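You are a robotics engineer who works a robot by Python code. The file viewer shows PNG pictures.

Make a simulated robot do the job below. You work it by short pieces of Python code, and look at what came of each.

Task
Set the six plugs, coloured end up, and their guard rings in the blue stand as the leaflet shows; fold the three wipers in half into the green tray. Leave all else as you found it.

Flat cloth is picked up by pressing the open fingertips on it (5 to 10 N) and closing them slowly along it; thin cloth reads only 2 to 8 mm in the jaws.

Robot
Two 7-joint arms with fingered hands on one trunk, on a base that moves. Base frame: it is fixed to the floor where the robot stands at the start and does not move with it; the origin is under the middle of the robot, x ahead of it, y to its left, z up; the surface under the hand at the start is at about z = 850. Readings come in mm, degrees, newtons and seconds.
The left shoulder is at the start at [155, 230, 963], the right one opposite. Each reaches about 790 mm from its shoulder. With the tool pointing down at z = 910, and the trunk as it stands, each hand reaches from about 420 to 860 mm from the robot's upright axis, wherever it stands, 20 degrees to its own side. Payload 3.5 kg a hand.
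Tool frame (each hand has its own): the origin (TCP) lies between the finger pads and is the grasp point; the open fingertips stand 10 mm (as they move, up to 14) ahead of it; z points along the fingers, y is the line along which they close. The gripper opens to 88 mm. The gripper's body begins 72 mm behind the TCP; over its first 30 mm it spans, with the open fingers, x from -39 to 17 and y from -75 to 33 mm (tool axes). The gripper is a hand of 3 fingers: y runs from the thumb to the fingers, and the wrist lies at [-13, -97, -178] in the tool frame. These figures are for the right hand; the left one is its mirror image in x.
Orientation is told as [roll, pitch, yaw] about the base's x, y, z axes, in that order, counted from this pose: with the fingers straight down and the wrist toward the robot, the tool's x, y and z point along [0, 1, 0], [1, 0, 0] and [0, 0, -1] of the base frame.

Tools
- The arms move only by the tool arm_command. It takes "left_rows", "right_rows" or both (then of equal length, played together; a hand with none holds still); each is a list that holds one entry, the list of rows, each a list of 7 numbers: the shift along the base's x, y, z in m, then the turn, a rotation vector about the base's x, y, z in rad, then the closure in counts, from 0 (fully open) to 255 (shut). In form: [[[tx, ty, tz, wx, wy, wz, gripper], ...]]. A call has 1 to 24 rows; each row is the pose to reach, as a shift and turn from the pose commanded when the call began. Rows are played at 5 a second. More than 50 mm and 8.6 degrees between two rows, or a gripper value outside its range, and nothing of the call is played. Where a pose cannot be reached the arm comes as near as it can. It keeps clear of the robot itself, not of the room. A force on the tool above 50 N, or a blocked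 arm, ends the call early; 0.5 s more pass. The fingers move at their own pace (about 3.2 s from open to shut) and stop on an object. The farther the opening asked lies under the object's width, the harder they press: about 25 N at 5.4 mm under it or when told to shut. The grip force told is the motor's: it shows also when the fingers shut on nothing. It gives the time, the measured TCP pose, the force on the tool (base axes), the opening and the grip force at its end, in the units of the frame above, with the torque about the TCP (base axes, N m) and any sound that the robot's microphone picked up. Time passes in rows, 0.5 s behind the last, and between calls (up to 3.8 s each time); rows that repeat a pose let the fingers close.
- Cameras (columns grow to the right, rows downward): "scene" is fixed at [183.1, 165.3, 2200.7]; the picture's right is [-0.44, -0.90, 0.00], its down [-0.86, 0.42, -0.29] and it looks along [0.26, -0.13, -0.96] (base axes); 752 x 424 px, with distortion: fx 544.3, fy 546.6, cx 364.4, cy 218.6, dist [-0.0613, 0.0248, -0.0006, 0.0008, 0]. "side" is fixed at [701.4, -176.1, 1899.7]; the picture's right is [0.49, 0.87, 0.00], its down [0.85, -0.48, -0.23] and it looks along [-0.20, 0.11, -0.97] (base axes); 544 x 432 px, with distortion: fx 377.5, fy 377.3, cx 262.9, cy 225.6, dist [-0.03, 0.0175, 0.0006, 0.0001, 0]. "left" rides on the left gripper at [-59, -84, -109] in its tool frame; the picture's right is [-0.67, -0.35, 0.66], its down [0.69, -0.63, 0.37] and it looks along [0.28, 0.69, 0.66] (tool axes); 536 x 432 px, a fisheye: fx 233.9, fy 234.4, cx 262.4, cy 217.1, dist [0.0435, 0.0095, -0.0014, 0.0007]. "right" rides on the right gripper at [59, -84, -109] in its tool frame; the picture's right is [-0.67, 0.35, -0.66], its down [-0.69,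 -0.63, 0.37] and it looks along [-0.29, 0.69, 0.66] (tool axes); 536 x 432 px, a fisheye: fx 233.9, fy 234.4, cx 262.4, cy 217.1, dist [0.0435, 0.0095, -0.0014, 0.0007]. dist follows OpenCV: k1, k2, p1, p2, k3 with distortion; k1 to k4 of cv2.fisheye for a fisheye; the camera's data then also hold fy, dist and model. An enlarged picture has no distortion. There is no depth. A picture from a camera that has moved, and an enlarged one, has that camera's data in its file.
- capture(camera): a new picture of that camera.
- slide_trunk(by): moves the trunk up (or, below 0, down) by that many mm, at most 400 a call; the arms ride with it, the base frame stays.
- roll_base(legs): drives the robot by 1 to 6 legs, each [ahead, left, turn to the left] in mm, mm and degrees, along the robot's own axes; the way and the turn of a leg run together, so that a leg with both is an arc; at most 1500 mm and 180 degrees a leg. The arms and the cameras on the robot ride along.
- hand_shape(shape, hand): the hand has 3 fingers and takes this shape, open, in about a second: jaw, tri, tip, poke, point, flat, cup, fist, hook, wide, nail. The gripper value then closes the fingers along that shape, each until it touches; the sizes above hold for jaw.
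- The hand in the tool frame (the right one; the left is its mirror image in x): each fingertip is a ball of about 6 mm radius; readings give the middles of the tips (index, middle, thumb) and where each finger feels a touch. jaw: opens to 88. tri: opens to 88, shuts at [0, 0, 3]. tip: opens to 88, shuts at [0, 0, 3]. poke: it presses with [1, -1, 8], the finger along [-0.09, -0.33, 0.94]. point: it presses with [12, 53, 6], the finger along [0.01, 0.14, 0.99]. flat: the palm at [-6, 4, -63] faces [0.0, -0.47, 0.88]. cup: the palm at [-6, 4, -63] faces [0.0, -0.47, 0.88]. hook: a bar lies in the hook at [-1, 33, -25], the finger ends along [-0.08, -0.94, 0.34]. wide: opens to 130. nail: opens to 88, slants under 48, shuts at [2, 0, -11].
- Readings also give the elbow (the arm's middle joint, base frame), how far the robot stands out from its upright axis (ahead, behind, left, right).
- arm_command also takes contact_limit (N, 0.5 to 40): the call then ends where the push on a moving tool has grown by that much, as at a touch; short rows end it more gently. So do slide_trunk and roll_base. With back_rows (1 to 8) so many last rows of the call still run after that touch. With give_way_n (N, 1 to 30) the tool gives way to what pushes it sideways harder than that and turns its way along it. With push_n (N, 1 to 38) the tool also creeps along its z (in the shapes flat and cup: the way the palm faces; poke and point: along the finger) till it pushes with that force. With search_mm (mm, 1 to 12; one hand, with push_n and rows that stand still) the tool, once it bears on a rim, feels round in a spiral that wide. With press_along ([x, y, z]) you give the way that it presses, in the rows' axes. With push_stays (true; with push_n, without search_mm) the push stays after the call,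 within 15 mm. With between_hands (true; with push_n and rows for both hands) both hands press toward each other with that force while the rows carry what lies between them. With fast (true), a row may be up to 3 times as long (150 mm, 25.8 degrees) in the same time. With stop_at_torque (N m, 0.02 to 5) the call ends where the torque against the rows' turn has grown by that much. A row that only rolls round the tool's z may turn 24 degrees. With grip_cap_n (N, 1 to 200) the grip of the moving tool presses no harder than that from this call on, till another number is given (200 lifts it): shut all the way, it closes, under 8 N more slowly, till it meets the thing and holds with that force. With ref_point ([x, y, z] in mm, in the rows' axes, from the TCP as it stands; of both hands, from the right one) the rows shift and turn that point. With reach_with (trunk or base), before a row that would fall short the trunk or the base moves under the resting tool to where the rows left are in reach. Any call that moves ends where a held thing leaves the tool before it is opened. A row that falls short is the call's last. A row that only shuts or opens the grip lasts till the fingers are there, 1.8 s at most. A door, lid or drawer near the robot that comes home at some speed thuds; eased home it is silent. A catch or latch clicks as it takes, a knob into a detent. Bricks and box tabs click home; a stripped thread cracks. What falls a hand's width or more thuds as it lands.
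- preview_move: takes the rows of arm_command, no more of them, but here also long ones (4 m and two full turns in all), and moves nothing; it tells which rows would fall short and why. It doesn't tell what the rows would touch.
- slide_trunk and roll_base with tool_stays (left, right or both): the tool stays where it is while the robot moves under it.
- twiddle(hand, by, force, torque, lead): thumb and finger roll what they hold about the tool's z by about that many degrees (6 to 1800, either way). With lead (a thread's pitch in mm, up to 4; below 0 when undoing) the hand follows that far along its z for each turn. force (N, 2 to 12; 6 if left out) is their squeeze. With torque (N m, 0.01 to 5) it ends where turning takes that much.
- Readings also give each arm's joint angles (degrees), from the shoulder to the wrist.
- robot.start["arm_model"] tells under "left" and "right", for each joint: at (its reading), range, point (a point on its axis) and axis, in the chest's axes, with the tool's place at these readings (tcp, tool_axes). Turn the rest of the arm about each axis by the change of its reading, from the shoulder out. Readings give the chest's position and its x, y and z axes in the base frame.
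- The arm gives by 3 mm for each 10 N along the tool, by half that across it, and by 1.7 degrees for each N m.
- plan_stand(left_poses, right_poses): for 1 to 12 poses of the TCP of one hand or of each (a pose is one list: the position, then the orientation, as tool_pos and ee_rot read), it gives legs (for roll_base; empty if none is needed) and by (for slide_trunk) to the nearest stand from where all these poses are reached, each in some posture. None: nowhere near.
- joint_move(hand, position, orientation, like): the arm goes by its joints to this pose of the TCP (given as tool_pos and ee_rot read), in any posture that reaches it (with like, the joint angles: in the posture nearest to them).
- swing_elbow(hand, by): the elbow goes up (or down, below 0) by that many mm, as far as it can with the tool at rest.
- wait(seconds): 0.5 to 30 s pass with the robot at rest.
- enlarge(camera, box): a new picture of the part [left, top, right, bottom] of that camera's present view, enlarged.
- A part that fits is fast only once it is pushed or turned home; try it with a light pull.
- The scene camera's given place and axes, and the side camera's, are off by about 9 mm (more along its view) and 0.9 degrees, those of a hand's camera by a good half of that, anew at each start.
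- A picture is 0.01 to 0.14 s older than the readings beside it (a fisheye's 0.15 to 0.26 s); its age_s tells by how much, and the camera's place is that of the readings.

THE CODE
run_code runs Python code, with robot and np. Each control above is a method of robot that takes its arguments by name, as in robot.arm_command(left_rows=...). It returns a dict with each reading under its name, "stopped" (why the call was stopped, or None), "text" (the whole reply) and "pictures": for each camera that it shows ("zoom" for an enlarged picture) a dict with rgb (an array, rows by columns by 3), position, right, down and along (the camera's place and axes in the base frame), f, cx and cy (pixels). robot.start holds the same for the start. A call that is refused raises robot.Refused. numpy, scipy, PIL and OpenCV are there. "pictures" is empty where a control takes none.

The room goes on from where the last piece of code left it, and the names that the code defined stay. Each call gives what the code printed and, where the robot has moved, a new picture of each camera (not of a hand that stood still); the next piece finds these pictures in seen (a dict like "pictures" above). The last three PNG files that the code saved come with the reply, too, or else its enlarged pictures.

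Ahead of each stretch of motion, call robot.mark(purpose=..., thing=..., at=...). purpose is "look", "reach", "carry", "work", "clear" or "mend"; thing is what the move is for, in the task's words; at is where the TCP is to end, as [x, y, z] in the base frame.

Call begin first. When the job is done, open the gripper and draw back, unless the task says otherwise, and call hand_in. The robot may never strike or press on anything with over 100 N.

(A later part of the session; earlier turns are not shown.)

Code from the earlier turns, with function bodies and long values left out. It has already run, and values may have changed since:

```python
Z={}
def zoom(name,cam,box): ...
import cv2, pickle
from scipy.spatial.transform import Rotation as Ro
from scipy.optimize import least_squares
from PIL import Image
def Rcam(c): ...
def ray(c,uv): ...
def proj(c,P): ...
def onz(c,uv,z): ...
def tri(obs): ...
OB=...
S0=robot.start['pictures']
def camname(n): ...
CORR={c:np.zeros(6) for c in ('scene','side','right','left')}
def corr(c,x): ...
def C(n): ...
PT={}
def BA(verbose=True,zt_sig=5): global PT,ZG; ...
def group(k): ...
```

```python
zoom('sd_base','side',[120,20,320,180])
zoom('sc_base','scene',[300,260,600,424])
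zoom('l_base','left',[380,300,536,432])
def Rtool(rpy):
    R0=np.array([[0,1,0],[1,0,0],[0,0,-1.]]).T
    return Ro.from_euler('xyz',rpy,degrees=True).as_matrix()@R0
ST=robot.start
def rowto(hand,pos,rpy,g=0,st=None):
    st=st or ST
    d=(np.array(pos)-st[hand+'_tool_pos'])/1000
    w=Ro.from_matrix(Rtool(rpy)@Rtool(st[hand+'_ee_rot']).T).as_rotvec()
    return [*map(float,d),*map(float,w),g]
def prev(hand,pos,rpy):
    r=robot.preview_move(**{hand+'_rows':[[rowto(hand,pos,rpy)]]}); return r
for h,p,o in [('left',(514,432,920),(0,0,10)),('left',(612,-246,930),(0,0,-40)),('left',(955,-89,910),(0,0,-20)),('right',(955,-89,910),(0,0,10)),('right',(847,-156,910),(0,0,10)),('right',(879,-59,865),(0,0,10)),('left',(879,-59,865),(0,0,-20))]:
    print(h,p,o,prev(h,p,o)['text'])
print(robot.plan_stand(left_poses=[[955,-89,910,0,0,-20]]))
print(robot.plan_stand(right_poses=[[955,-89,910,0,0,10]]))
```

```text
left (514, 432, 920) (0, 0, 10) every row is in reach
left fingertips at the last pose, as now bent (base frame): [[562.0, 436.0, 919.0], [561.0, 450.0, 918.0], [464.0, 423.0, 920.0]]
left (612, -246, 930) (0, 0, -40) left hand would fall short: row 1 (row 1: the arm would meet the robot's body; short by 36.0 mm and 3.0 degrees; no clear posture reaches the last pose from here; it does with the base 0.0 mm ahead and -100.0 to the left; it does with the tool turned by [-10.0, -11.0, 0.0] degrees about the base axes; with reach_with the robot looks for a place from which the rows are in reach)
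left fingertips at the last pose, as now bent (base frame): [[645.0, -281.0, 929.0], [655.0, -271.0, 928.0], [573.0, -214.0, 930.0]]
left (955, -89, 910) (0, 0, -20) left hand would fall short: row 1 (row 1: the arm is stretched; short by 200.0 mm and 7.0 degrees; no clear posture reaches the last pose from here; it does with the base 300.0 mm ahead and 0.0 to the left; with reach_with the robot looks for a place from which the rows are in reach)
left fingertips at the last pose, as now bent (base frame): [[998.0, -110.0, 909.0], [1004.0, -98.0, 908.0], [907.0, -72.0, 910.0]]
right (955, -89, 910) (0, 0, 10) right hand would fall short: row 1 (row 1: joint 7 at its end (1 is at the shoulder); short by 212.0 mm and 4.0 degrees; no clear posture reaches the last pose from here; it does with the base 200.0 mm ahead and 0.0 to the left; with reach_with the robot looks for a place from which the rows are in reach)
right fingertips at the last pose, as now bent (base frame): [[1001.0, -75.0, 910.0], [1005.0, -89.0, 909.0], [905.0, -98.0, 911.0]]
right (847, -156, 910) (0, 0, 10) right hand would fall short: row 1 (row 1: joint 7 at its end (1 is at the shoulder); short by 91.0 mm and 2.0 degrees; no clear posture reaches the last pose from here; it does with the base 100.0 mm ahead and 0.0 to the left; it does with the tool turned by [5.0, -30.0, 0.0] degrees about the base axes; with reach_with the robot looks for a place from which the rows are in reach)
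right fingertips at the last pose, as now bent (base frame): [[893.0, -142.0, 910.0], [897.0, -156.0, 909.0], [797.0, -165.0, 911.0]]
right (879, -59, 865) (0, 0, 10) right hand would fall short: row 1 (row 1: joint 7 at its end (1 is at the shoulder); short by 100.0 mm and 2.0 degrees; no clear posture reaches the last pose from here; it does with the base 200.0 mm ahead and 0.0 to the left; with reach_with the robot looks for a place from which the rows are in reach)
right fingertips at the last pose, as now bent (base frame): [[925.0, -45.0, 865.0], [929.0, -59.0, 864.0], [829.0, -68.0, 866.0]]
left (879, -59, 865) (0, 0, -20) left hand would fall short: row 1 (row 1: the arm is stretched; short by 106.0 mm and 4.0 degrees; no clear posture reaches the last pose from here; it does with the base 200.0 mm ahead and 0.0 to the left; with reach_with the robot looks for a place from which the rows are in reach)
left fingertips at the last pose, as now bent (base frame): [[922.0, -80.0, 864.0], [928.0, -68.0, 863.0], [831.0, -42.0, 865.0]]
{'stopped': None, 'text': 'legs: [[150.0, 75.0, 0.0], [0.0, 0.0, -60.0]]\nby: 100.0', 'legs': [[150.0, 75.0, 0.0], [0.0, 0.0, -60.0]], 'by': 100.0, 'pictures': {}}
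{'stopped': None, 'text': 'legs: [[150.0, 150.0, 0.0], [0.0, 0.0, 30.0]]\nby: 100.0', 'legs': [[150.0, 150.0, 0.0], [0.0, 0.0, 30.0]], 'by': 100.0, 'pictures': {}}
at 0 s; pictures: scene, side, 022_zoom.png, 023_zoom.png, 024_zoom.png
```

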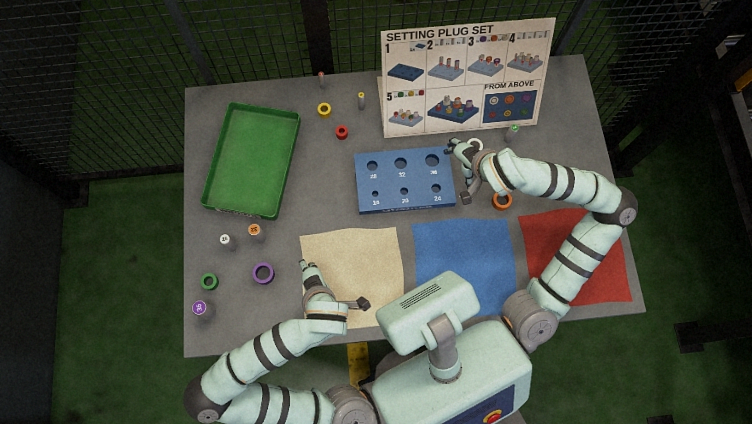

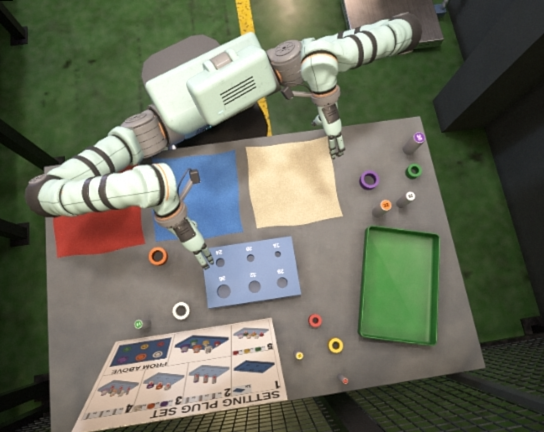

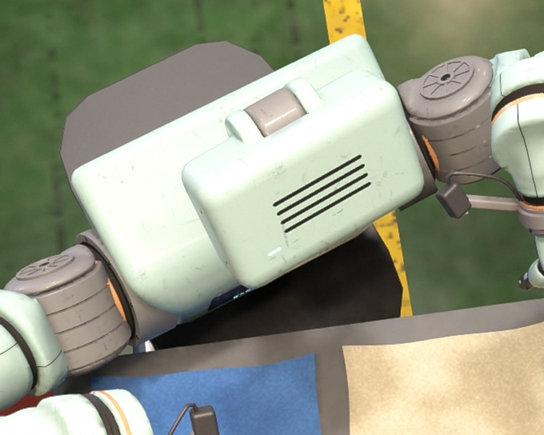

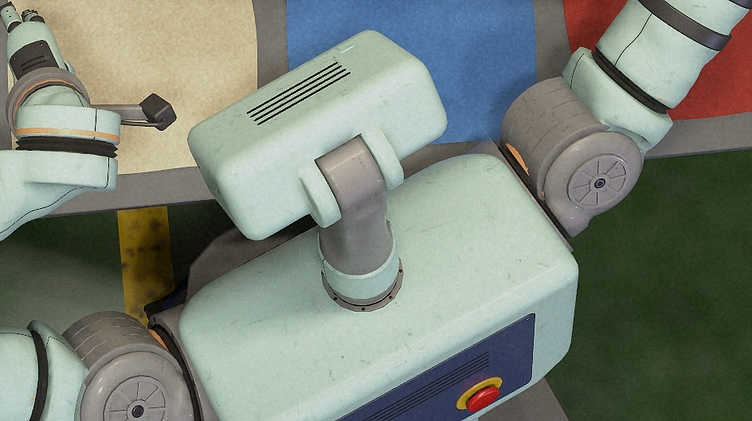

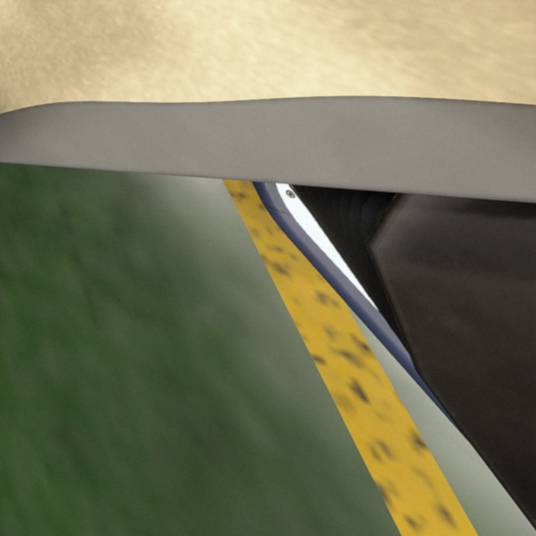

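```python
for z in (200,300,400,500,600,700):
    print('z',z)
    print('  side front',[onz(C('sd_base'),uv,z)[:2].round() for uv in [(375,228),(397,272),(403,312)]])
    print('  side back',[onz(C('sd_base'),uv,z)[:2].round() for uv in [(62,170),(66,115),(88,93),(195,45),(228,42),(260,55),(273,72)]])
    print('  left',[onz(C('l_base'),uv,z)[:2].round() for uv in [(405,193),(370,245),(415,365),(536,530)]])
    print('  scene',[onz(C('sc_base'),uv,z)[:2].round() for uv in [(187,305),(190,268),(215,238),(240,230),(545,378),(570,420)]])
im=Z['sd_base']['rgb'].astype(float); im=(255*(im/255)**0.45).astype(np.uint8)
Image.fromarray(im).resize((1088,870)).save('a.png')
im=Z['l_base']['rgb'].astype(float); im=(255*(im/255)**0.45).astype(np.uint8)
Image.fromarray(im).save('b.png')
im=Z['sc_base']['rgb'].astype(float); im=(255*(im/255)**0.45).astype(np.uint8)
Image.fromarray(im).save('c.png')
```

```text
z 200
  side front [array([-186.,  302.]), array([-88., 293.]), array([-13., 263.])]
  side back [array([-583., -153.]), array([-686.,  -95.]), array([-709.,  -37.]), array([-703.,  191.]), array([-677.,  250.]), array([-620.,  291.]), array([-574.,  295.])]
  left [array([106.,  39.]), array([ 75., 121.]), array([-14., 186.]), array([-113.,  207.])]
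  scene [array([184., 126.]), array([227.,  99.]), array([248.,  48.]), array([242.,  10.]), array([-129., -279.]), array([-192., -282.])]
z 300
  side front [array([-133.,  274.]), array([-41., 265.]), array([ 30., 237.])]
  side back [array([-508., -154.]), array([-605., -100.]), array([-626.,  -46.]), array([-620.,  169.]), array([-596.,  225.]), array([-543.,  263.]), array([-499.,  267.])]
  left [array([131.,  46.]), array([103., 119.]), array([ 24., 177.]), array([-64., 196.])]
  scene [array([184., 128.]), array([225., 102.]), array([245.,  53.]), array([239.,  18.]), array([-113., -257.]), array([-173., -260.])]
z 400
  side front [array([-81., 245.]), array([  6., 237.]), array([ 72., 210.])]
  side back [array([-432., -156.]), array([-523., -105.]), array([-543.,  -54.]), array([-537.,  147.]), array([-515.,  200.]), array([-465.,  235.]), array([-424.,  239.])]
  left [array([156.,  53.]), array([132., 118.]), array([ 62., 168.]), array([-16., 185.])]
  scene [array([184., 130.]), array([223., 105.]), array([242.,  59.]), array([236.,  25.]), array([ -98., -235.]), array([-154., -237.])]
z 500
  side front [array([-29., 217.]), array([ 52., 209.]), array([114., 184.])]
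  side back [array([-356., -158.]), array([-441., -110.]), array([-460.,  -63.]), array([-455.,  125.]), array([-434.,  174.]), array([-387.,  207.]), array([-349.,  211.])]
  left [array([181.,  60.]), array([160., 116.]), array([ 99., 159.]), array([ 33., 174.])]
  scene [array([184., 131.]), array([221., 108.]), array([239.,  65.]), array([234.,  33.]), array([ -82., -213.]), array([-135., -215.])]
z 600
  side front [array([ 24., 188.]), array([ 99., 181.]), array([156., 158.])]
  side back [array([-281., -160.]), array([-360., -115.]), array([-377.,  -71.]), array([-372.,  103.]), array([-352.,  149.]), array([-309.,  180.]), array([-274.,  183.])]
  left [array([206.,  67.]), array([188., 114.]), array([137., 151.]), array([ 81., 163.])]
  scene [array([184., 133.]), array([219., 112.]), array([236.,  70.]), array([231.,  40.]), array([ -66., -191.]), array([-117., -193.])]
z 700
  side front [array([ 76., 160.]), array([145., 153.]), array([198., 132.])]
  side back [array([-205., -162.]), array([-278., -121.]), array([-294.,  -80.]), array([-289.,   81.]), array([-271.,  123.]), array([-231.,  152.]), array([-199.,  155.])]
  left [array([231.,  74.]), array([216., 112.]), array([175., 142.]), array([130., 152.])]
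  scene [array([184., 135.]), array([217., 115.]), array([233.,  76.]), array([228.,  48.]), array([ -51., -169.]), array([ -98., -171.])]
at 0 s; pictures: a.png, b.png, c.png
```

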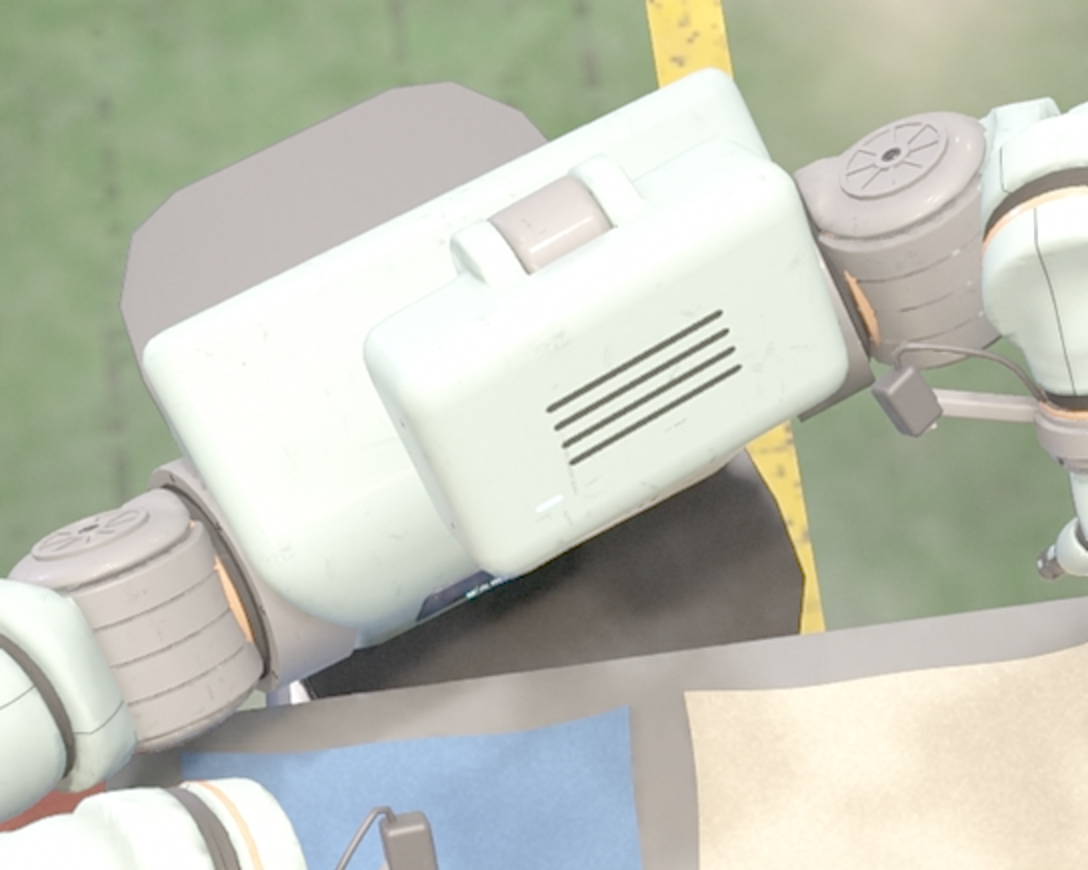

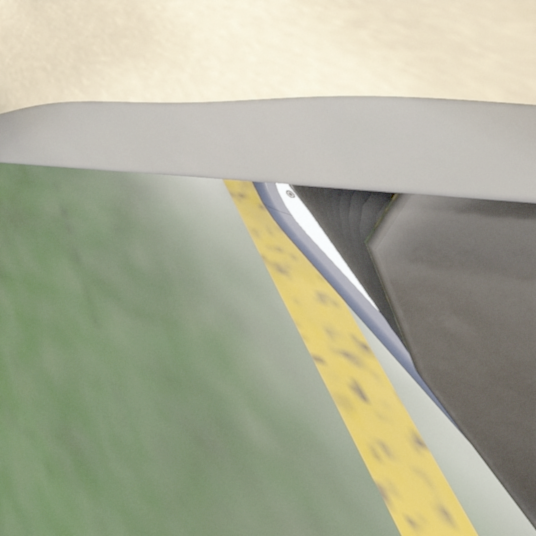

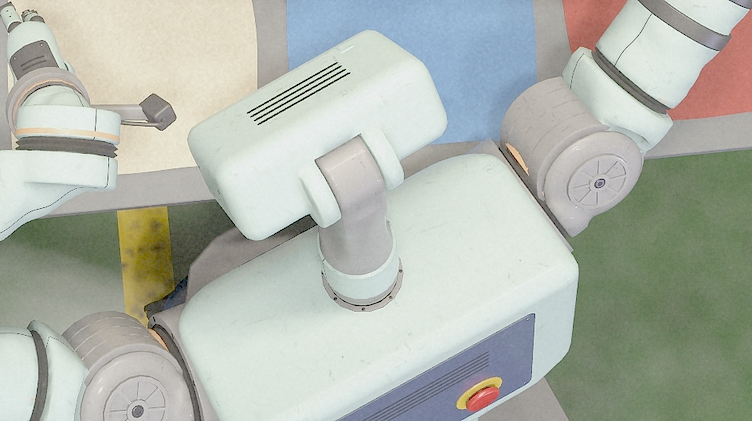

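```python
AM=robot.start['arm_model']
def fk(hand,q,full=False):
    m=AM[hand]; R=np.eye(3); t=np.zeros(3); pts=[]; axs=[]
    for i in range(7):
        a=np.array(m['axis'][i]); a=a/np.linalg.norm(a); p=np.array(m['point'][i])
        pts.append(R@p+t); axs.append(R@a)
        Ri=Ro.from_rotvec(a*np.radians(q[i]-m['at'][i])).as_matrix()
        t=t+R@(p-Ri@p); R=R@Ri
    P=R@np.array(m['tcp'])+t; Rt=R@np.array(m['tool_axes']).T
    return (P,Rt,np.array(pts),np.array(axs)) if full else (P,Rt)
def Rz(a): return Ro.from_euler('z',a,degrees=True).as_matrix()
CH0=np.array(ST['chest position']); CR0=np.array(ST['chest axes']).T
def tochest(P,R,stand):
    Rb=Rz(stand[2]); p=Rb.T@(np.array(P)-np.array([stand[0],stand[1],0]))
    return CR0.T@(p-CH0), CR0.T@Rb.T@R
def ik(hand,P,R,stand=(0,0,0),q0=None,w=0.02):
    p,r=tochest(P,R,stand); m=AM[hand]; rg=np.array(m['range']); q0=np.array(m['at'] if q0 is None else q0)
    def f(q):
        a,b=fk(hand,q); return np.concatenate([a-p,Ro.from_matrix(b@r.T).as_rotvec()*200,w*(q-q0)])
    s=least_squares(f,np.clip(q0,rg[:,0]+3.1,rg[:,1]-3.1),bounds=(rg[:,0]+3,rg[:,1]-3))
    return s.x,np.linalg.norm(s.fun[:6])
def Rlean(hand,yaw,lean=0):
    # lean about the closing axis, camera side going up
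    s=1 if hand=='right' else -1
    return Rz(yaw)@Ro.from_euler('x',s*lean,degrees=True).as_matrix()@Rtool([0,0,0])
def rpy(R):
    R0=Rtool([0,0,0]); return Ro.from_matrix(R@R0.T).as_euler('xyz',degrees=True)
def vprev(hand,poses,stand):
    Rb=Rz(stand[2]); rows=[]
    for P,R in poses:
        p=Rb.T@(np.array(P)-np.array([stand[0],stand[1],0])); rows.append(rowto(hand,p,rpy(Rb.T@R)))
    t=robot.preview_move(**{hand+'_rows':[rows]})['text']; return t.split('\n')[0][:230]
stand=(0,0,-41)
for k,z,ys,ls in [('p36',920,(0,20,40),(0,)),('p32',920,(-20,0),(0,)),('r24',867,(0,20),(0,)),('h36',925,(-60,-40,-20),(0,)),('h28',900,(-40,-20),(0,)),('r28',867,(-60,-40),(0,)),('r32',867,(-80,-60),(0,)),('p24',915,(-80,-60),(0,)),('p20',912,(-20,),(0,20)),('r20',867,(-20,),(0,)),('p16',907,(0,20,40),(30,45))]:
    for y in ys:
        for l in ls:
            P=[*PT[k][:2],z]; R=Rlean('left',y,l); q,e=ik('left',P,R,stand)
            print(k,y,l,q.round(),round(e,1),vprev('left',[(P,R)],stand))
```

```text
p36 0 0 [ 150.  144.  -58.   56.  131. -161.   41.] 99.8 left hand would fall short: row 1 (row 1: joint 2, 4, 5 at its end (1 is at the shoulder); short by 342.0 mm and 23.0 degrees; another posture of the arm reaches the last pose; with reach_with the robot looks for a place from whic
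p36 20 0 [ 158.  144.  -60.   65.  115. -161.   56.] 108.4 left hand would fall short: row 1 (row 1: joint 1, 4, 5 at its end (1 is at the shoulder); short by 463.0 mm and 47.0 degrees; another posture of the arm reaches the last pose; with reach_with the robot looks for a place from whic
p36 40 0 [ 155.  144.  -67.   69.  110. -161.   77.] 114.6 left hand would fall short: row 1 (row 1: joint 1, 4, 5 at its end (1 is at the shoulder); short by 473.0 mm and 63.0 degrees; another posture of the arm reaches the last pose; with reach_with the robot looks for a place from whic
p32 -20 0 [ 154.  144.  -90.  102.  132. -130.   53.] 42.0 every row is in reach
p32 0 0 [ 152.  144.  -90.  110.  124. -134.   79.] 39.0 every row is in reach
r24 0 0 [ 167.  144.  -77.   64.  127. -161.   48.] 93.7 left hand would fall short: row 1 (row 1: joint 2, 4 at its end (1 is at the shoulder); short by 384.0 mm and 27.0 degrees; another posture of the arm reaches the last pose; with reach_with the robot looks for a place from which t
r24 20 0 [ 167.  144.  -82.   72.  118. -161.   70.] 102.1 left hand would fall short: row 1 (row 1: joint 2, 4 at its end (1 is at the shoulder); short by 404.0 mm and 42.0 degrees; another posture of the arm reaches the last pose; with reach_with the robot looks for a place from which t
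h36 -60 0 [107.  79. -55. 104. 111. -90.  60.] 0.0 every row is in reach
h36 -40 0 [ 113.   77.  -62.  106.  107. -101.   88.] 0.0 every row is in reach
h36 -20 0 [ 119.   73.  -68.  106.  111. -116.  116.] 0.0 every row is in reach
h28 -40 0 [116. 107. -77. 114. 109. -77.  61.] 0.0 every row is in reach
h28 -20 0 [115. 103. -75. 117. 105. -93.  92.] 0.0 every row is in reach
r28 -60 0 [110.  57. -64.  87.  98. -84.  62.] 0.0 every row is in reach
r28 -40 0 [115.  55. -70.  88.  95. -94.  90.] 0.0 every row is in reach
r32 -80 0 [107.  53. -57. 110. 100. -91.  70.] 0.0 every row is in reach
r32 -60 0 [ 113.   52.  -64.  112.   99. -101.   99.] 0.0 every row is in reach
p24 -80 0 [120.  36. -62.  51. 111. -83.  26.] 0.0 every row is in reach
p24 -60 0 [123.  37. -70.  57. 103. -84.  54.] 0.0 every row is in reach
p20 -20 0 [113.  75. -72.  59. 102. -85.  57.] 0.0 every row is in reach
p20 -20 20 [105.  80. -64.  59. 113. -73.  52.] 0.0 every row is in reach
r20 -20 0 [104.  86. -72.  61. 105. -74.  44.] 0.0 every row is in reach
p16 0 30 [112.  66. -79.  12. 129. -65.  36.] 6.2 left hand would fall short: row 1 (row 1: the arm is stretched; short by 10.0 mm and 1.0 degrees; the last pose is in reach with the trunk moved by -50.0 mm; with reach_with the robot looks for a place from which the rows are in r
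p16 0 45 [105.  69. -65.  13. 136. -62.  32.] 1.1 every row is in reach
p16 20 30 [111.  74. -79.  36. 101. -63.  80.] 0.0 every row is in reach
p16 20 45 [103.  83. -75.  51.  98. -46.  87.] 0.0 every row is in reach
p16 40 30 [115.  70. -86.  38.  90. -73. 112.] 0.0 every row is in reach
p16 40 45 [107.  81. -80.  58.  76. -61. 129.] 0.0 every row is in reach
at 0 s; pictures: scene, side
```

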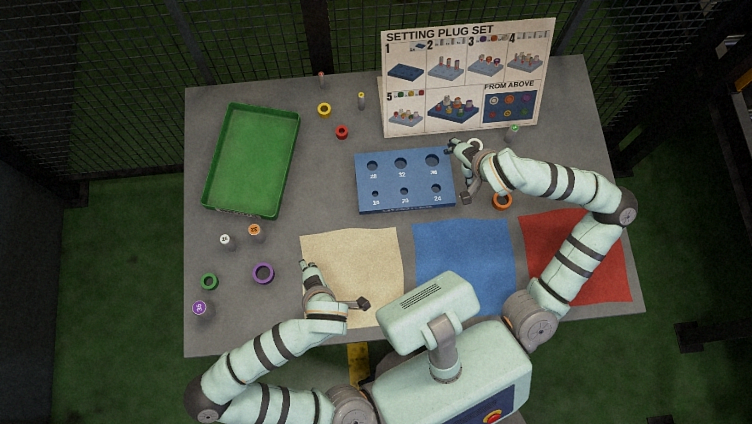

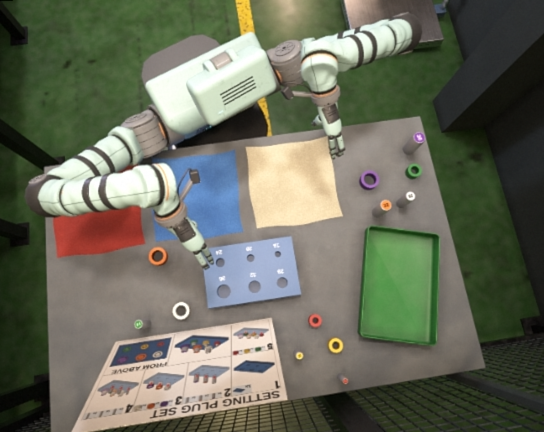

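```python
for hd in (0,-10,-20):
  stand=(0,0,hd); print('heading',hd)
  for h,k,z,ys in [('left','p36',920,(-20,0,20)),('left','p28',920,(-20,0)),('left','r24',867,(-20,0,)),('left','h36',925,(-60,-40,-20)),('left','h32',925,(-40,-20)),('left','h24',900,(-40,-20)),
                 ('right','r28',867,(-20,0)),('right','r32',867,(-20,0)),('right','p24',915,(-20,0)),('right','h28',945,(-20,0,20)),('right','h32',950,(0,20)),('right','h24',920,(0,20))]:
    for y in ys:
            P=[*PT[k][:2],z]; R=Rlean(h,y,0); q,e=ik(h,P,R,stand)
            print(h,k,y,q.round(),round(e,1),vprev(h,[(P,R)],stand)[:120])
```

```text
heading 0
left p36 -20 [135. 121. -95. 108. 131. -78.  18.] 0.0 every row is in reach
left p36 0 [132. 121. -91. 115. 117. -81.  47.] 0.0 every row is in reach
left p36 20 [128. 119. -85. 119. 110. -91.  77.] 0.0 every row is in reach
left p28 -20 [103.  89. -57.  94. 118. -82.  37.] 0.0 every row is in reach
left p28 0 [109.  88. -64.  99. 108. -88.  65.] 0.0 every row is in reach
left r24 -20 [112. 109. -83. 104. 123. -62.  17.] 0.0 every row is in reach
left r24 0 [113. 108. -83. 110. 106. -67.  51.] 0.0 every row is in reach
left h36 -60 [136.  -1. -68.  23. 121. -78.  17.] 0.2 left hand would fall short: row 1 (row 1: the arm would meet the robot's body; short by 28.0 mm and 4.0 degrees; no clea
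left h36 -40 [138.   1. -74.  33. 111. -79.  47.] 0.1 left hand would fall short: row 1 (row 1: the arm would meet the robot's body; short by 35.0 mm and 3.0 degrees; no clea
left h36 -20 [142.  -5. -80.  26. 112. -85.  69.] 0.1 left hand would fall short: row 1 (row 1: the arm would meet the robot's body; short by 55.0 mm and 2.0 degrees; no clea
left h32 -40 [130.  17. -69.  53. 106. -82.  51.] 0.0 every row is in reach
left h32 -20 [134.  15. -75.  52. 103. -89.  76.] 0.0 every row is in reach
left h24 -40 [130.  15. -69.  73. 100. -87.  75.] 0.0 every row is in reach
left h24 -20 [135.  11. -74.  70. 102. -97. 100.] 0.0 every row is in reach
right r28 -20 [ 133.   99. -103.  112. -128.   80. -138.] 0.0 every row is in reach
right r28 0 [ 134.  103. -104.  109. -113.   66. -160.] 0.0 every row is in reach
right r32 -20 [ 167.  128. -122.  141. -139.  108. -150.] 12.3 every row is in reach
right r32 0 [ 163.  135. -118.  141. -128.   95. -169.] 1.0 every row is in reach
right p24 -20 [ 141.  109. -105.  101. -121.   82. -161.] 0.0 every row is in reach
right p24 0 [  36.  124.  -13.  101.  -90.   53. -169.] 27.0 right hand would fall short: row 1 (row 1: joint 1, 7 at its end (1 is at the shoulder); short by 120.0 mm and 0.0 degre
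right h28 -20 [ 140.   52.  -93.   85. -129.  102. -130.] 0.0 every row is in reach
right h28 0 [ 136.   58.  -88.   88. -123.   89. -144.] 0.0 every row is in reach
right h28 20 [ 132.   61.  -84.   88. -112.   79. -163.] 0.0 every row is in reach
right h32 0 [ 137.   71.  -89.   99. -121.   88. -146.] 0.0 every row is in reach
right h32 20 [ 133.   74.  -86.   97. -108.   77. -167.] 0.0 every row is in reach
right h24 0 [ 141.   91.  -93.  126. -122.   88. -138.] 0.0 every row is in reach
right h24 20 [ 139.   95.  -93.  124. -108.   74. -159.] 0.0 every row is in reach
heading -10
left p36 -20 [ 164.  140. -107.  109.  130. -107.   28.] 0.0 every row is in reach
left p36 0 [ 154.  139. -100.  116.  119. -101.   49.] 0.0 every row is in reach
left p36 20 [ 143.  137.  -95.  121.  112. -104.   74.] 0.0 every row is in reach
left p28 -20 [118. 109. -80. 101. 123. -74.  30.] 0.0 every row is in reach
left p28 0 [118. 108. -79. 106. 111. -82.  61.] 0.0 every row is in reach
left r24 -20 [ 141.  128. -109.  107.  121.  -72.   16.] 0.0 every row is in reach
left r24 0 [ 133.  127. -102.  114.  107.  -73.   46.] 0.0 every row is in reach
left h36 -60 [125.  23. -63.  58. 108. -83.  39.] 0.0 every row is in reach
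left h36 -40 [129.  23. -70.  62. 103. -87.  66.] 0.0 every row is in reach
left h36 -20 [134.  19. -75.  59. 103. -96.  90.] 0.0 every row is in reach
left h32 -40 [123.  35. -65.  74. 103. -89.  64.] 0.0 every row is in reach
left h32 -20 [128.  33. -71.  73. 102. -98.  89.] 0.0 every row is in reach
left h24 -40 [124.  30. -67.  89.  99. -95.  87.] 0.0 every row is in reach
left h24 -20 [ 130.   26.  -72.   86.  103. -106.  112.] 0.0 every row is in reach
right r28 -20 [ 128.   80.  -94.  103. -127.   79. -137.] 0.0 every row is in reach
right r28 0 [ 125.   84.  -93.  101. -112.   66. -158.] 0.0 every row is in reach
right r32 -20 [ 141.  105. -101.  140. -131.   89. -130.] 0.0 every row is in reach
right r32 0 [ 143.  111. -105.  137. -119.   73. -151.] 0.0 every row is in reach
right p24 -20 [ 133.   91.  -97.   95. -117.   78. -157.] 0.0 every row is in reach
right p24 0 [ 164.   87. -141.   95.  -91.   51. -169.] 18.6 right hand would fall short: row 1 (row 1: joint 1, 7 at its end (1 is at the shoulder); short by 55.0 mm and 2.0 degree
right h28 -20 [ 140.   34.  -90.   68. -126.   98. -135.] 0.0 every row is in reach
right h28 0 [ 137.   40.  -86.   73. -120.   86. -149.] 0.0 every row is in reach
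right h28 20 [ 133.   43.  -82.   72. -109.   77. -169.] 0.0 every row is in reach
right h32 0 [ 136.   53.  -86.   86. -119.   86. -149.] 0.0 every row is in reach
right h32 20 [ 139.   56.  -93.   84.  -99.   70. -169.] 0.1 every row is in reach
right h24 0 [ 136.   73.  -87.  117. -121.   86. -138.] 0.0 every row is in reach
right h24 20 [ 133.   77.  -85.  115. -108.   73. -159.] 0.0 every row is in reach
heading -20
left p36 -20 [ 147.  144.  -90.   99.  139. -117.   26.] 29.4 every row is in reach
left p36 0 [ 150.  144.  -90.  107.  129. -121.   52.] 34.7 every row is in reach
left p36 20 [ 148.  144.  -90.  114.  122. -126.   78.] 30.3 every row is in reach
left p28 -20 [ 141.  127. -100.  103.  122.  -84.   30.] 0.0 every row is in reach
left p28 0 [134. 126. -94. 110. 111. -88.  58.] 0.0 every row is in reach
left r24 -20 [ 135.  144. -100.  106.  125.  -80.   12.] 0.1 every row is in reach
left r24 0 [116. 144. -91. 114. 113. -68.  36.] 0.7 every row is in reach
left h36 -60 [118.  41. -59.  77. 106. -89.  50.] 0.0 every row is in reach
left h36 -40 [123.  40. -66.  80. 102. -95.  77.] 0.0 every row is in reach
left h36 -20 [ 127.   37.  -72.   78.  103. -105.  102.] 0.0 every row is in reach
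left h32 -40 [117.  53. -62.  89. 104. -95.  72.] 0.0 every row is in reach
left h32 -20 [ 122.   50.  -68.   89.  103. -106.   99.] 0.0 every row is in reach
left h24 -40 [ 119.   45.  -64.  102.  102. -102.   96.] 0.0 every row is in reach
left h24 -20 [ 125.   41.  -71.  100.  107. -114.  122.] 0.0 every row is in reach
right r28 -20 [ 126.   62.  -89.   92. -126.   79. -140.] 0.0 every row is in reach
right r28 0 [ 123.   65.  -86.   90. -113.   68. -162.] 0.0 every row is in reach
right r32 -20 [ 133.   86.  -93.  131. -130.   86. -126.] 0.0 every row is in reach
right r32 0 [ 133.   91.  -94.  130. -117.   69. -145.] 0.0 every row is in reach
right p24 -20 [ 129.   72.  -90.   85. -116.   77. -158.] 0.0 every row is in reach
right p24 0 [ 145.   73. -118.   87.  -90.   52. -169.] 19.7 right hand would fall short: row 1 (row 1: joint 7 at its end (1 is at the shoulder); short by 49.0 mm and 4.0 degrees; 
right h28 -20 [ 142.   13.  -89.   45. -121.   93. -144.] 0.0 every row is in reach
right h28 0 [ 139.   20.  -84.   52. -115.   83. -158.] 0.0 every row is in reach
right h28 20 [ 143.   26.  -96.   60.  -90.   63. -169.] 13.1 right hand would fall short: row 1 (row 1: joint 7 at its end (1 is at the shoulder); short by 23.0 mm and 2.0 degrees; 
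right h32 0 [ 137.   35.  -83.   70. -116.   83. -155.] 0.0 every row is in reach
right h32 20 [ 143.   40.  -98.   73.  -90.   61. -169.] 11.4 right hand would fall short: row 1 (row 1: joint 7 at its end (1 is at the shoulder); short by 18.0 mm and 2.0 degrees; 
right h24 0 [ 135.   57.  -83.  106. -121.   84. -141.] 0.0 every row is in reach
right h24 20 [ 130.   60.  -80.  104. -109.   73. -162.] 0.0 every row is in reach
at 0 s; pictures: scene, side
```

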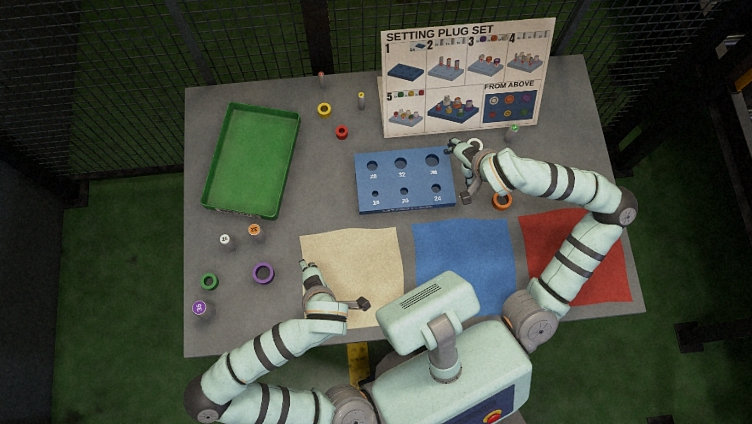

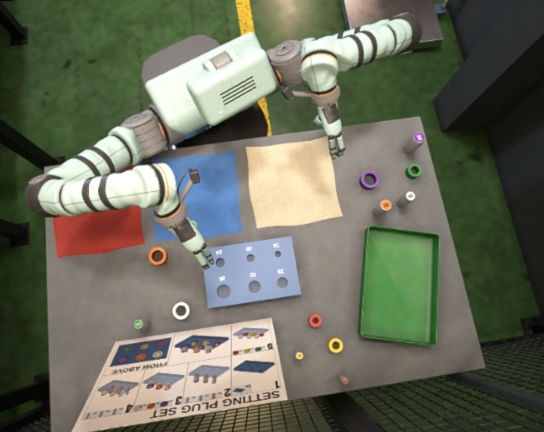

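```python
from scipy.spatial.transform import Slerp
ST=dict(robot.start); GRIP={'left':0,'right':0}
def upd(r,show=True):
    for k,v in r.items():
        if k not in('pictures','text'): ST[k]=v
    if show:
        t=r['text']
        print('\n'.join(l for l in t.split('\n') if not any(s in l for s in ('chest axes','stands out','_shape','elbow','trunk travel'))))
    return r
def pose(h): return np.array(ST[h+'_tool_pos'],float),Rtool(ST[h+'_ee_rot'])
def cnt(gap): return float(np.clip(255*(1-gap/88),0,255))
def densify(h,wps,rad=40):
    """wps: list of (pos,R or None,grip or None); corner-rounded dense path"""
    P0,R0=pose(h); Ps=[P0]; Rs=[R0]; Gs=[GRIP[h]]
    for w in wps:
        Ps.append(np.array(w[0],float)); Rs.append(w[1] if len(w)>1 else None); Gs.append(w[2] if len(w)>2 else None)
    Ps=np.array(Ps); s=np.concatenate([[0],np.cumsum(np.maximum(np.linalg.norm(np.diff(Ps,axis=0),axis=1),1e-3))])
    if Rs[-1] is None: Rs[-1]=[r for r in Rs if r is not None][-1]
    if Gs[-1] is None: Gs[-1]=[g for g in Gs if g is not None][-1]
    t=np.linspace(0,s[-1],600)
    P=np.stack([np.interp(t,s,Ps[:,i]) for i in range(3)],1)
    for i in range(1,len(Ps)-1):
        a=min(rad,0.5*(s[i]-s[i-1]),0.5*(s[i+1]-s[i]))
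        A=Ps[i]+(Ps[i-1]-Ps[i])*a/(s[i]-s[i-1]); B=Ps[i]+(Ps[i+1]-Ps[i])*a/(s[i+1]-s[i])
        m=np.abs(t-s[i])<a; u=((t[m]-s[i]+a)/(2*a))[:,None]; P[m]=(1-u)**2*A+2*u*(1-u)*Ps[i]+u*u*B
    ii=[i for i,r in enumerate(Rs) if r is not None]
    R=Slerp(s[ii],Ro.from_matrix([Rs[i] for i in ii]))(np.clip(t,0,s[-1]))
    ii=[i for i,g in enumerate(Gs) if g is not None]
    G=np.interp(t,s[ii],[Gs[i] for i in ii])
    return P,R,G
def cost(P,R,v,w):
    d=np.linalg.norm(np.diff(P,axis=0),axis=1)/v; a=np.degrees((R[1:]*R[:-1].inv()).magnitude())/w
    return np.concatenate([[0],np.cumsum(np.maximum(d,a)+1e-9)])
def prof(n):
    v=np.ones(n)
    if n>=5: v[0]=.45; v[1]=.85; v[-1]=.3; v[-2]=.7
    elif n>=2: v[0]=.7; v[-1]=.5
    return np.cumsum(v)/v.sum(),v.sum()
def mkrows(paths,v=42,w=7.5,n=None,rad=40):
    D={h:densify(h,p,rad) for h,p in paths.items()}; cs={h:cost(D[h][0],D[h][1],v,w) for h in D}
    need=max(c[-1] for c in cs.values())
    if n is None:
        n=1
        while prof(n)[1]<need: n+=1
    out={}
    for h in D:
        P,R,G=D[h]; f=prof(n)[0]*cs[h][-1]; idx=np.clip(np.searchsorted(cs[h],f),0,len(P)-1); idx[-1]=len(P)-1
        out[h+'_rows']=[[[*map(float,(P[i]-P[0])/1000),*map(float,(R[i]*R[0].inv()).as_rotvec()),int(round(G[i]))] for i in idx]]
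    return out
def go(v=42,w=7.5,n=None,rad=40,hold=0,check=True,show=True,left=None,right=None,**kw):
    paths={h:p for h,p in (('left',left),('right',right)) if p is not None}
    rows=mkrows(paths,v,w,n,rad)
    for k in rows: rows[k][0]+= [rows[k][0][-1]]*hold
    if check:
        t=robot.preview_move(**rows)['text']
        if 'every row is in reach' not in t: print('NOT MOVED:',t); raise RuntimeError('preview')
    r=robot.arm_command(**rows,**kw)
    for h in paths: GRIP[h]=rows[h+'_rows'][0][-1][6]
    return upd(r,show)
def RY(y,l=0,h='left'): return Rlean(h,y,l)
# leaflet corners
Z['sc_leaf']=robot.enlarge(camera='scene',box=[375,10,565,145])['pictures']['zoom']
LF={k:tri([(C(n),uv) for n,uv in o]) for k,o in dict(TL=[('sc_leaf',(99,69)),('r_0',(352,91)),('sd_0',(289,421))],BL=[('sc_leaf',(109,399)),('r_0',(211,173)),('sd_0',(271,318))],BR=[('sc_leaf',(579,357)),('r_right',(436,233)),('sd_0',(119,341))]).items()}
print(LF)
tg=[PT['p36'][0],PT['p36'][1],975]
robot.mark(purpose='reach',thing='purple plug 36',at=[tg[0],tg[1],917])
r=go(left=[([505,405,1010],None,None),(tg,RY(5),cnt(68))])
```

```text
{'TL': (array([ 901.8, -233.3, 1109.9]), [16.1, 7.7, 14.3]), 'BL': (array([ 734.59, -169.94,  863.62]), [1.3, 0.7, 1.2]), 'BR': (array([ 584.3 , -555.43,  865.51]), [3.3, 1.6, 4.8])}
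time: 2.9
left_tool_pos: [513.0, 432.6, 975.9]
left_ee_rot: [0.2, 0.0, 5.0]
left_force: [-1.8, 0.5, 0.5]
left_torque: [-0.15, -0.55, -0.25]
left_finger_gap: 67.2
left_finger_force: 0.0
left_fingertips: [[-4.4, 40.3, 3.3], [8.0, 40.4, 3.5], [-0.1, -40.3, 3.0]]
left_joint angles: [112.8, 118.9, -62.4, 110.3, 125.7, -91.6, 55.1]
right_tool_pos: [513.0, -230.4, 1062.7]
right_ee_rot: [0.0, 0.1, 0.0]
right_force: [0.4, 0.2, -0.1]
right_torque: [-0.03, -0.06, -0.05]
right_finger_gap: 87.7
right_finger_force: 0.0
right_fingertips: [[4.8, 49.5, 1.4], [-9.5, 50.0, 3.2], [0.3, -50.5, 1.2]]
right_joint angles: [158.8, 89.3, -88.8, 111.2, -115.1, 110.8, -161.0]
left joints allow a turn about the tool's z of: [60.0, -60.0]
robot x, y, heading: [1.3, 1.3, 0.2]
chest position: [97.5, 0.5, 951.4]
at 3 s; pictures: scene, left, side, 145_zoom.png
```

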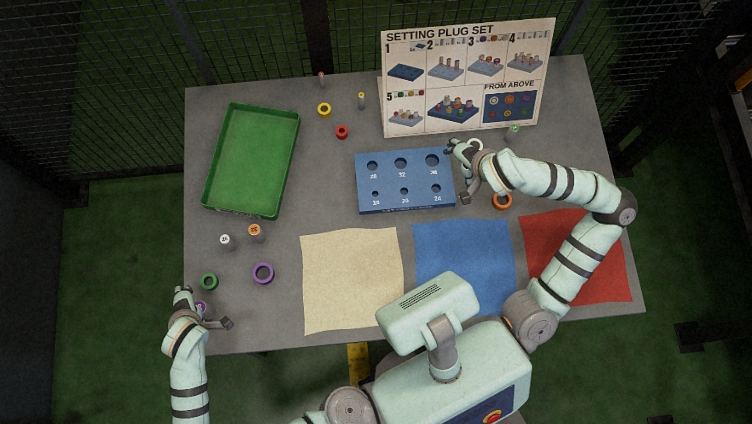

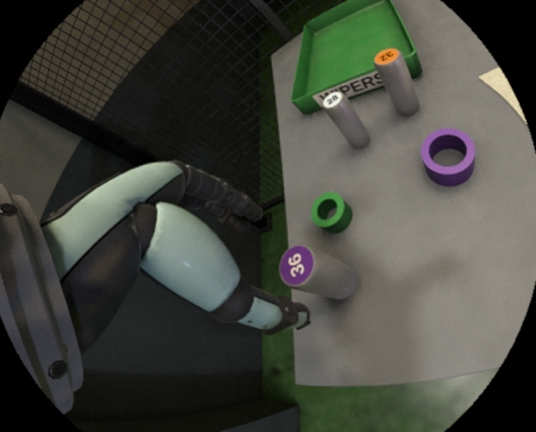

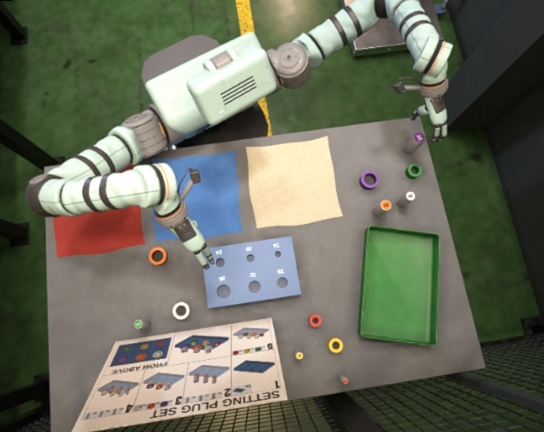

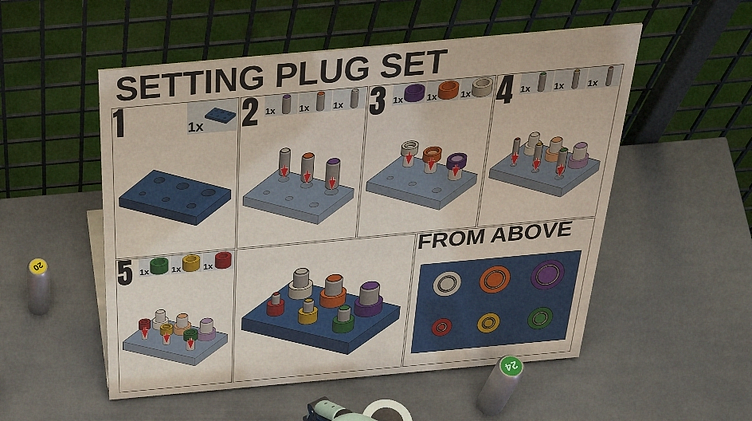

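```python
from scipy import ndimage as ndi
PFX={'scene':'sc','side':'sd','left':'l','right':'r'}; ZN=[0]
def snap(cam):
    r=robot.capture(camera=cam); ZN[0]+=1; n=f'{PFX[cam]}_f{ZN[0]}'; Z[n]=r['pictures'][cam]; return n
def zoomat(cam,P,half,full=None):
    full=full or snap(cam); c=C(full); H,W=c['rgb'].shape[:2]
    pts=np.array(P)+half*np.array([[1,0,0],[-1,0,0],[0,1,0],[0,-1,0],[0,0,.5],[0,0,-.5],[.7,.7,0],[.7,-.7,0],[-.7,.7,0],[-.7,-.7,0]])
    uv=proj(c,pts); a=np.clip(uv.min(0),0,[W,H]); b=np.clip(uv.max(0),0,[W,H])
    r=robot.enlarge(camera=cam,box=[int(a[0]),int(a[1]),int(np.ceil(b[0])),int(np.ceil(b[1]))])
    ZN[0]+=1; n=f'{PFX[cam]}_z{ZN[0]}'; Z[n]=r['pictures']['zoom']; return n
def ortho(c,P,half,res,ex=np.array([0,-1.,0]),ey=np.array([-1.,0,0])):
    hx,hy=(half,half) if np.isscalar(half) else half
    g=np.arange(-hx,hx+res/2,res); g2=np.arange(-hy,hy+res/2,res); X,Y=np.meshgrid(g,g2)
    W=np.array(P,float)+X[...,None]*ex+Y[...,None]*ey; uv=proj(c,W).astype(np.float32)
    return cv2.remap(np.ascontiguousarray(c['rgb']),uv[...,0]-0.5*OFFS,uv[...,1]-0.5*OFFS,cv2.INTER_CUBIC)
OFFS=0
def fitcirc(n,P,r0,search=6,dr=1.5,c=None,sign=0):
    c=c or C(n); res=0.15; half=r0+search+dr+3
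    im=ortho(c,P,half,res); lab=cv2.cvtColor(im,cv2.COLOR_RGB2LAB).astype(float)
    lab=ndi.gaussian_filter(lab,(1.8,1.8,0)); gx=np.gradient(lab,axis=1); gy=np.gradient(lab,axis=0)
    th=np.radians(np.arange(0,360,4)); cs,sn=np.cos(th),np.sin(th); c0=half/res
    def rg(x,y,order=1):
        return np.sqrt(sum((ndi.map_coordinates(gx[...,k],[y,x],order=order)*cs+ndi.map_coordinates(gy[...,k],[y,x],order=order)*sn)**2 for k in range(3)))
    g=np.arange(-search,search+.01,.4)/res; best=(-1,)
    X,Y=np.meshgrid(g,g)
    for r in np.arange(r0-dr,r0+dr+.01,.3)/res:
        s=np.sqrt(rg(c0+X[...,None]+r*cs,c0+Y[...,None]+r*sn,0)).mean(-1); i=np.unravel_index(s.argmax(),s.shape)
        if s[i]>best[0]: best=(s[i],c0+X[i],c0+Y[i],r)
    p=np.array(best[1:])
    for it in range(2):
        d=np.arange(-0.75,0.76,.05)/res; rr=p[2]+d[:,None]
        m=rg(p[0]+rr*cs,p[1]+rr*sn); j=m.argmax(0); ok=(j>0)&(j<len(d)-1)&(m.max(0)>0.3*np.median(m.max(0)))
        ex=(p[0]+(p[2]+d[j])*cs)[ok]; ey=(p[1]+(p[2]+d[j])*sn)[ok]
        s=least_squares(lambda q:np.hypot(ex-q[0],ey-q[1])-q[2],p,loss='cauchy',f_scale=1.0); p=s.x
    Q=np.array(P,float)+np.array([-(p[1]-c0)*res,-(p[0]-c0)*res,0])
    im=im.copy()
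    for a in th[::2]: cv2.circle(im,(int(round(p[0]+p[2]*np.cos(a))),int(round(p[1]+p[2]*np.sin(a)))),1,(255,0,255),-1)
    return dict(P=Q,r=p[2]*res,uv=proj(c,Q),ok=ok.mean(),rms=np.sqrt(np.mean(s.fun**2))*res,im=cv2.resize(im,(220,220),interpolation=cv2.INTER_AREA))
def sheet(ims,labels,fn='fit.png',cols=6):
    rows=[]
    ims=[cv2.putText(np.ascontiguousarray(i),l,(2,14),0,.45,(255,255,0),1) for i,l in zip(ims,labels)]
    cols=min(cols,len(ims))
    while len(ims)%cols: ims.append(np.zeros_like(ims[0]))
    Image.fromarray(np.vstack([np.hstack(ims[i:i+cols]) for i in range(0,len(ims),cols)])).save(fn)
def RAD(k):
    d=int(k[1:3])
    return {'h':d/2+.6,'p':d/2-2.3,'r':d/2+9,'q':d/2-2.3,'s':d/2+9}[k[0]]
def measure(cam,keys,search=6,add=True,dr=1.5):
    full=snap(cam); ims=[];lb=[]; out={}
    for k in keys:
        n=zoomat(cam,PT[k],RAD(k)+search+6,full); f=fitcirc(n,PT[k],RAD(k),search,dr)
        print(k,n,'d',(f['P']-PT[k])[:2],'r %.2f ok %.2f rms %.2f'%(f['r'],f['ok'],f['rms'])); ims.append(f['im']); lb.append(k); out[k]=(n,f)
        if add and f['ok']>.55 and f['rms']<.3: OB.setdefault(k,[]).append((n,tuple(f['uv']),0.7))
    return out,ims,lb
o,ims,lb=measure('left',['p36','p32','p28','r36','r24'])
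sheet(ims,lb)
```

```text
p36 l_z2 d [ 2.15 -1.24] r 15.15 ok 0.79 rms 0.03
p32 l_z3 d [ 2.33 -1.66] r 13.00 ok 0.99 rms 0.14
p28 l_z4 d [ 3.85 -2.13] r 11.09 ok 0.97 rms 0.19
r36 l_z5 d [ 2.75 -2.33] r 26.14 ok 1.00 rms 0.04
r24 l_z6 d [ 2.95 -1.29] r 20.12 ok 1.00 rms 0.03
at 3 s; pictures: fit.png
```

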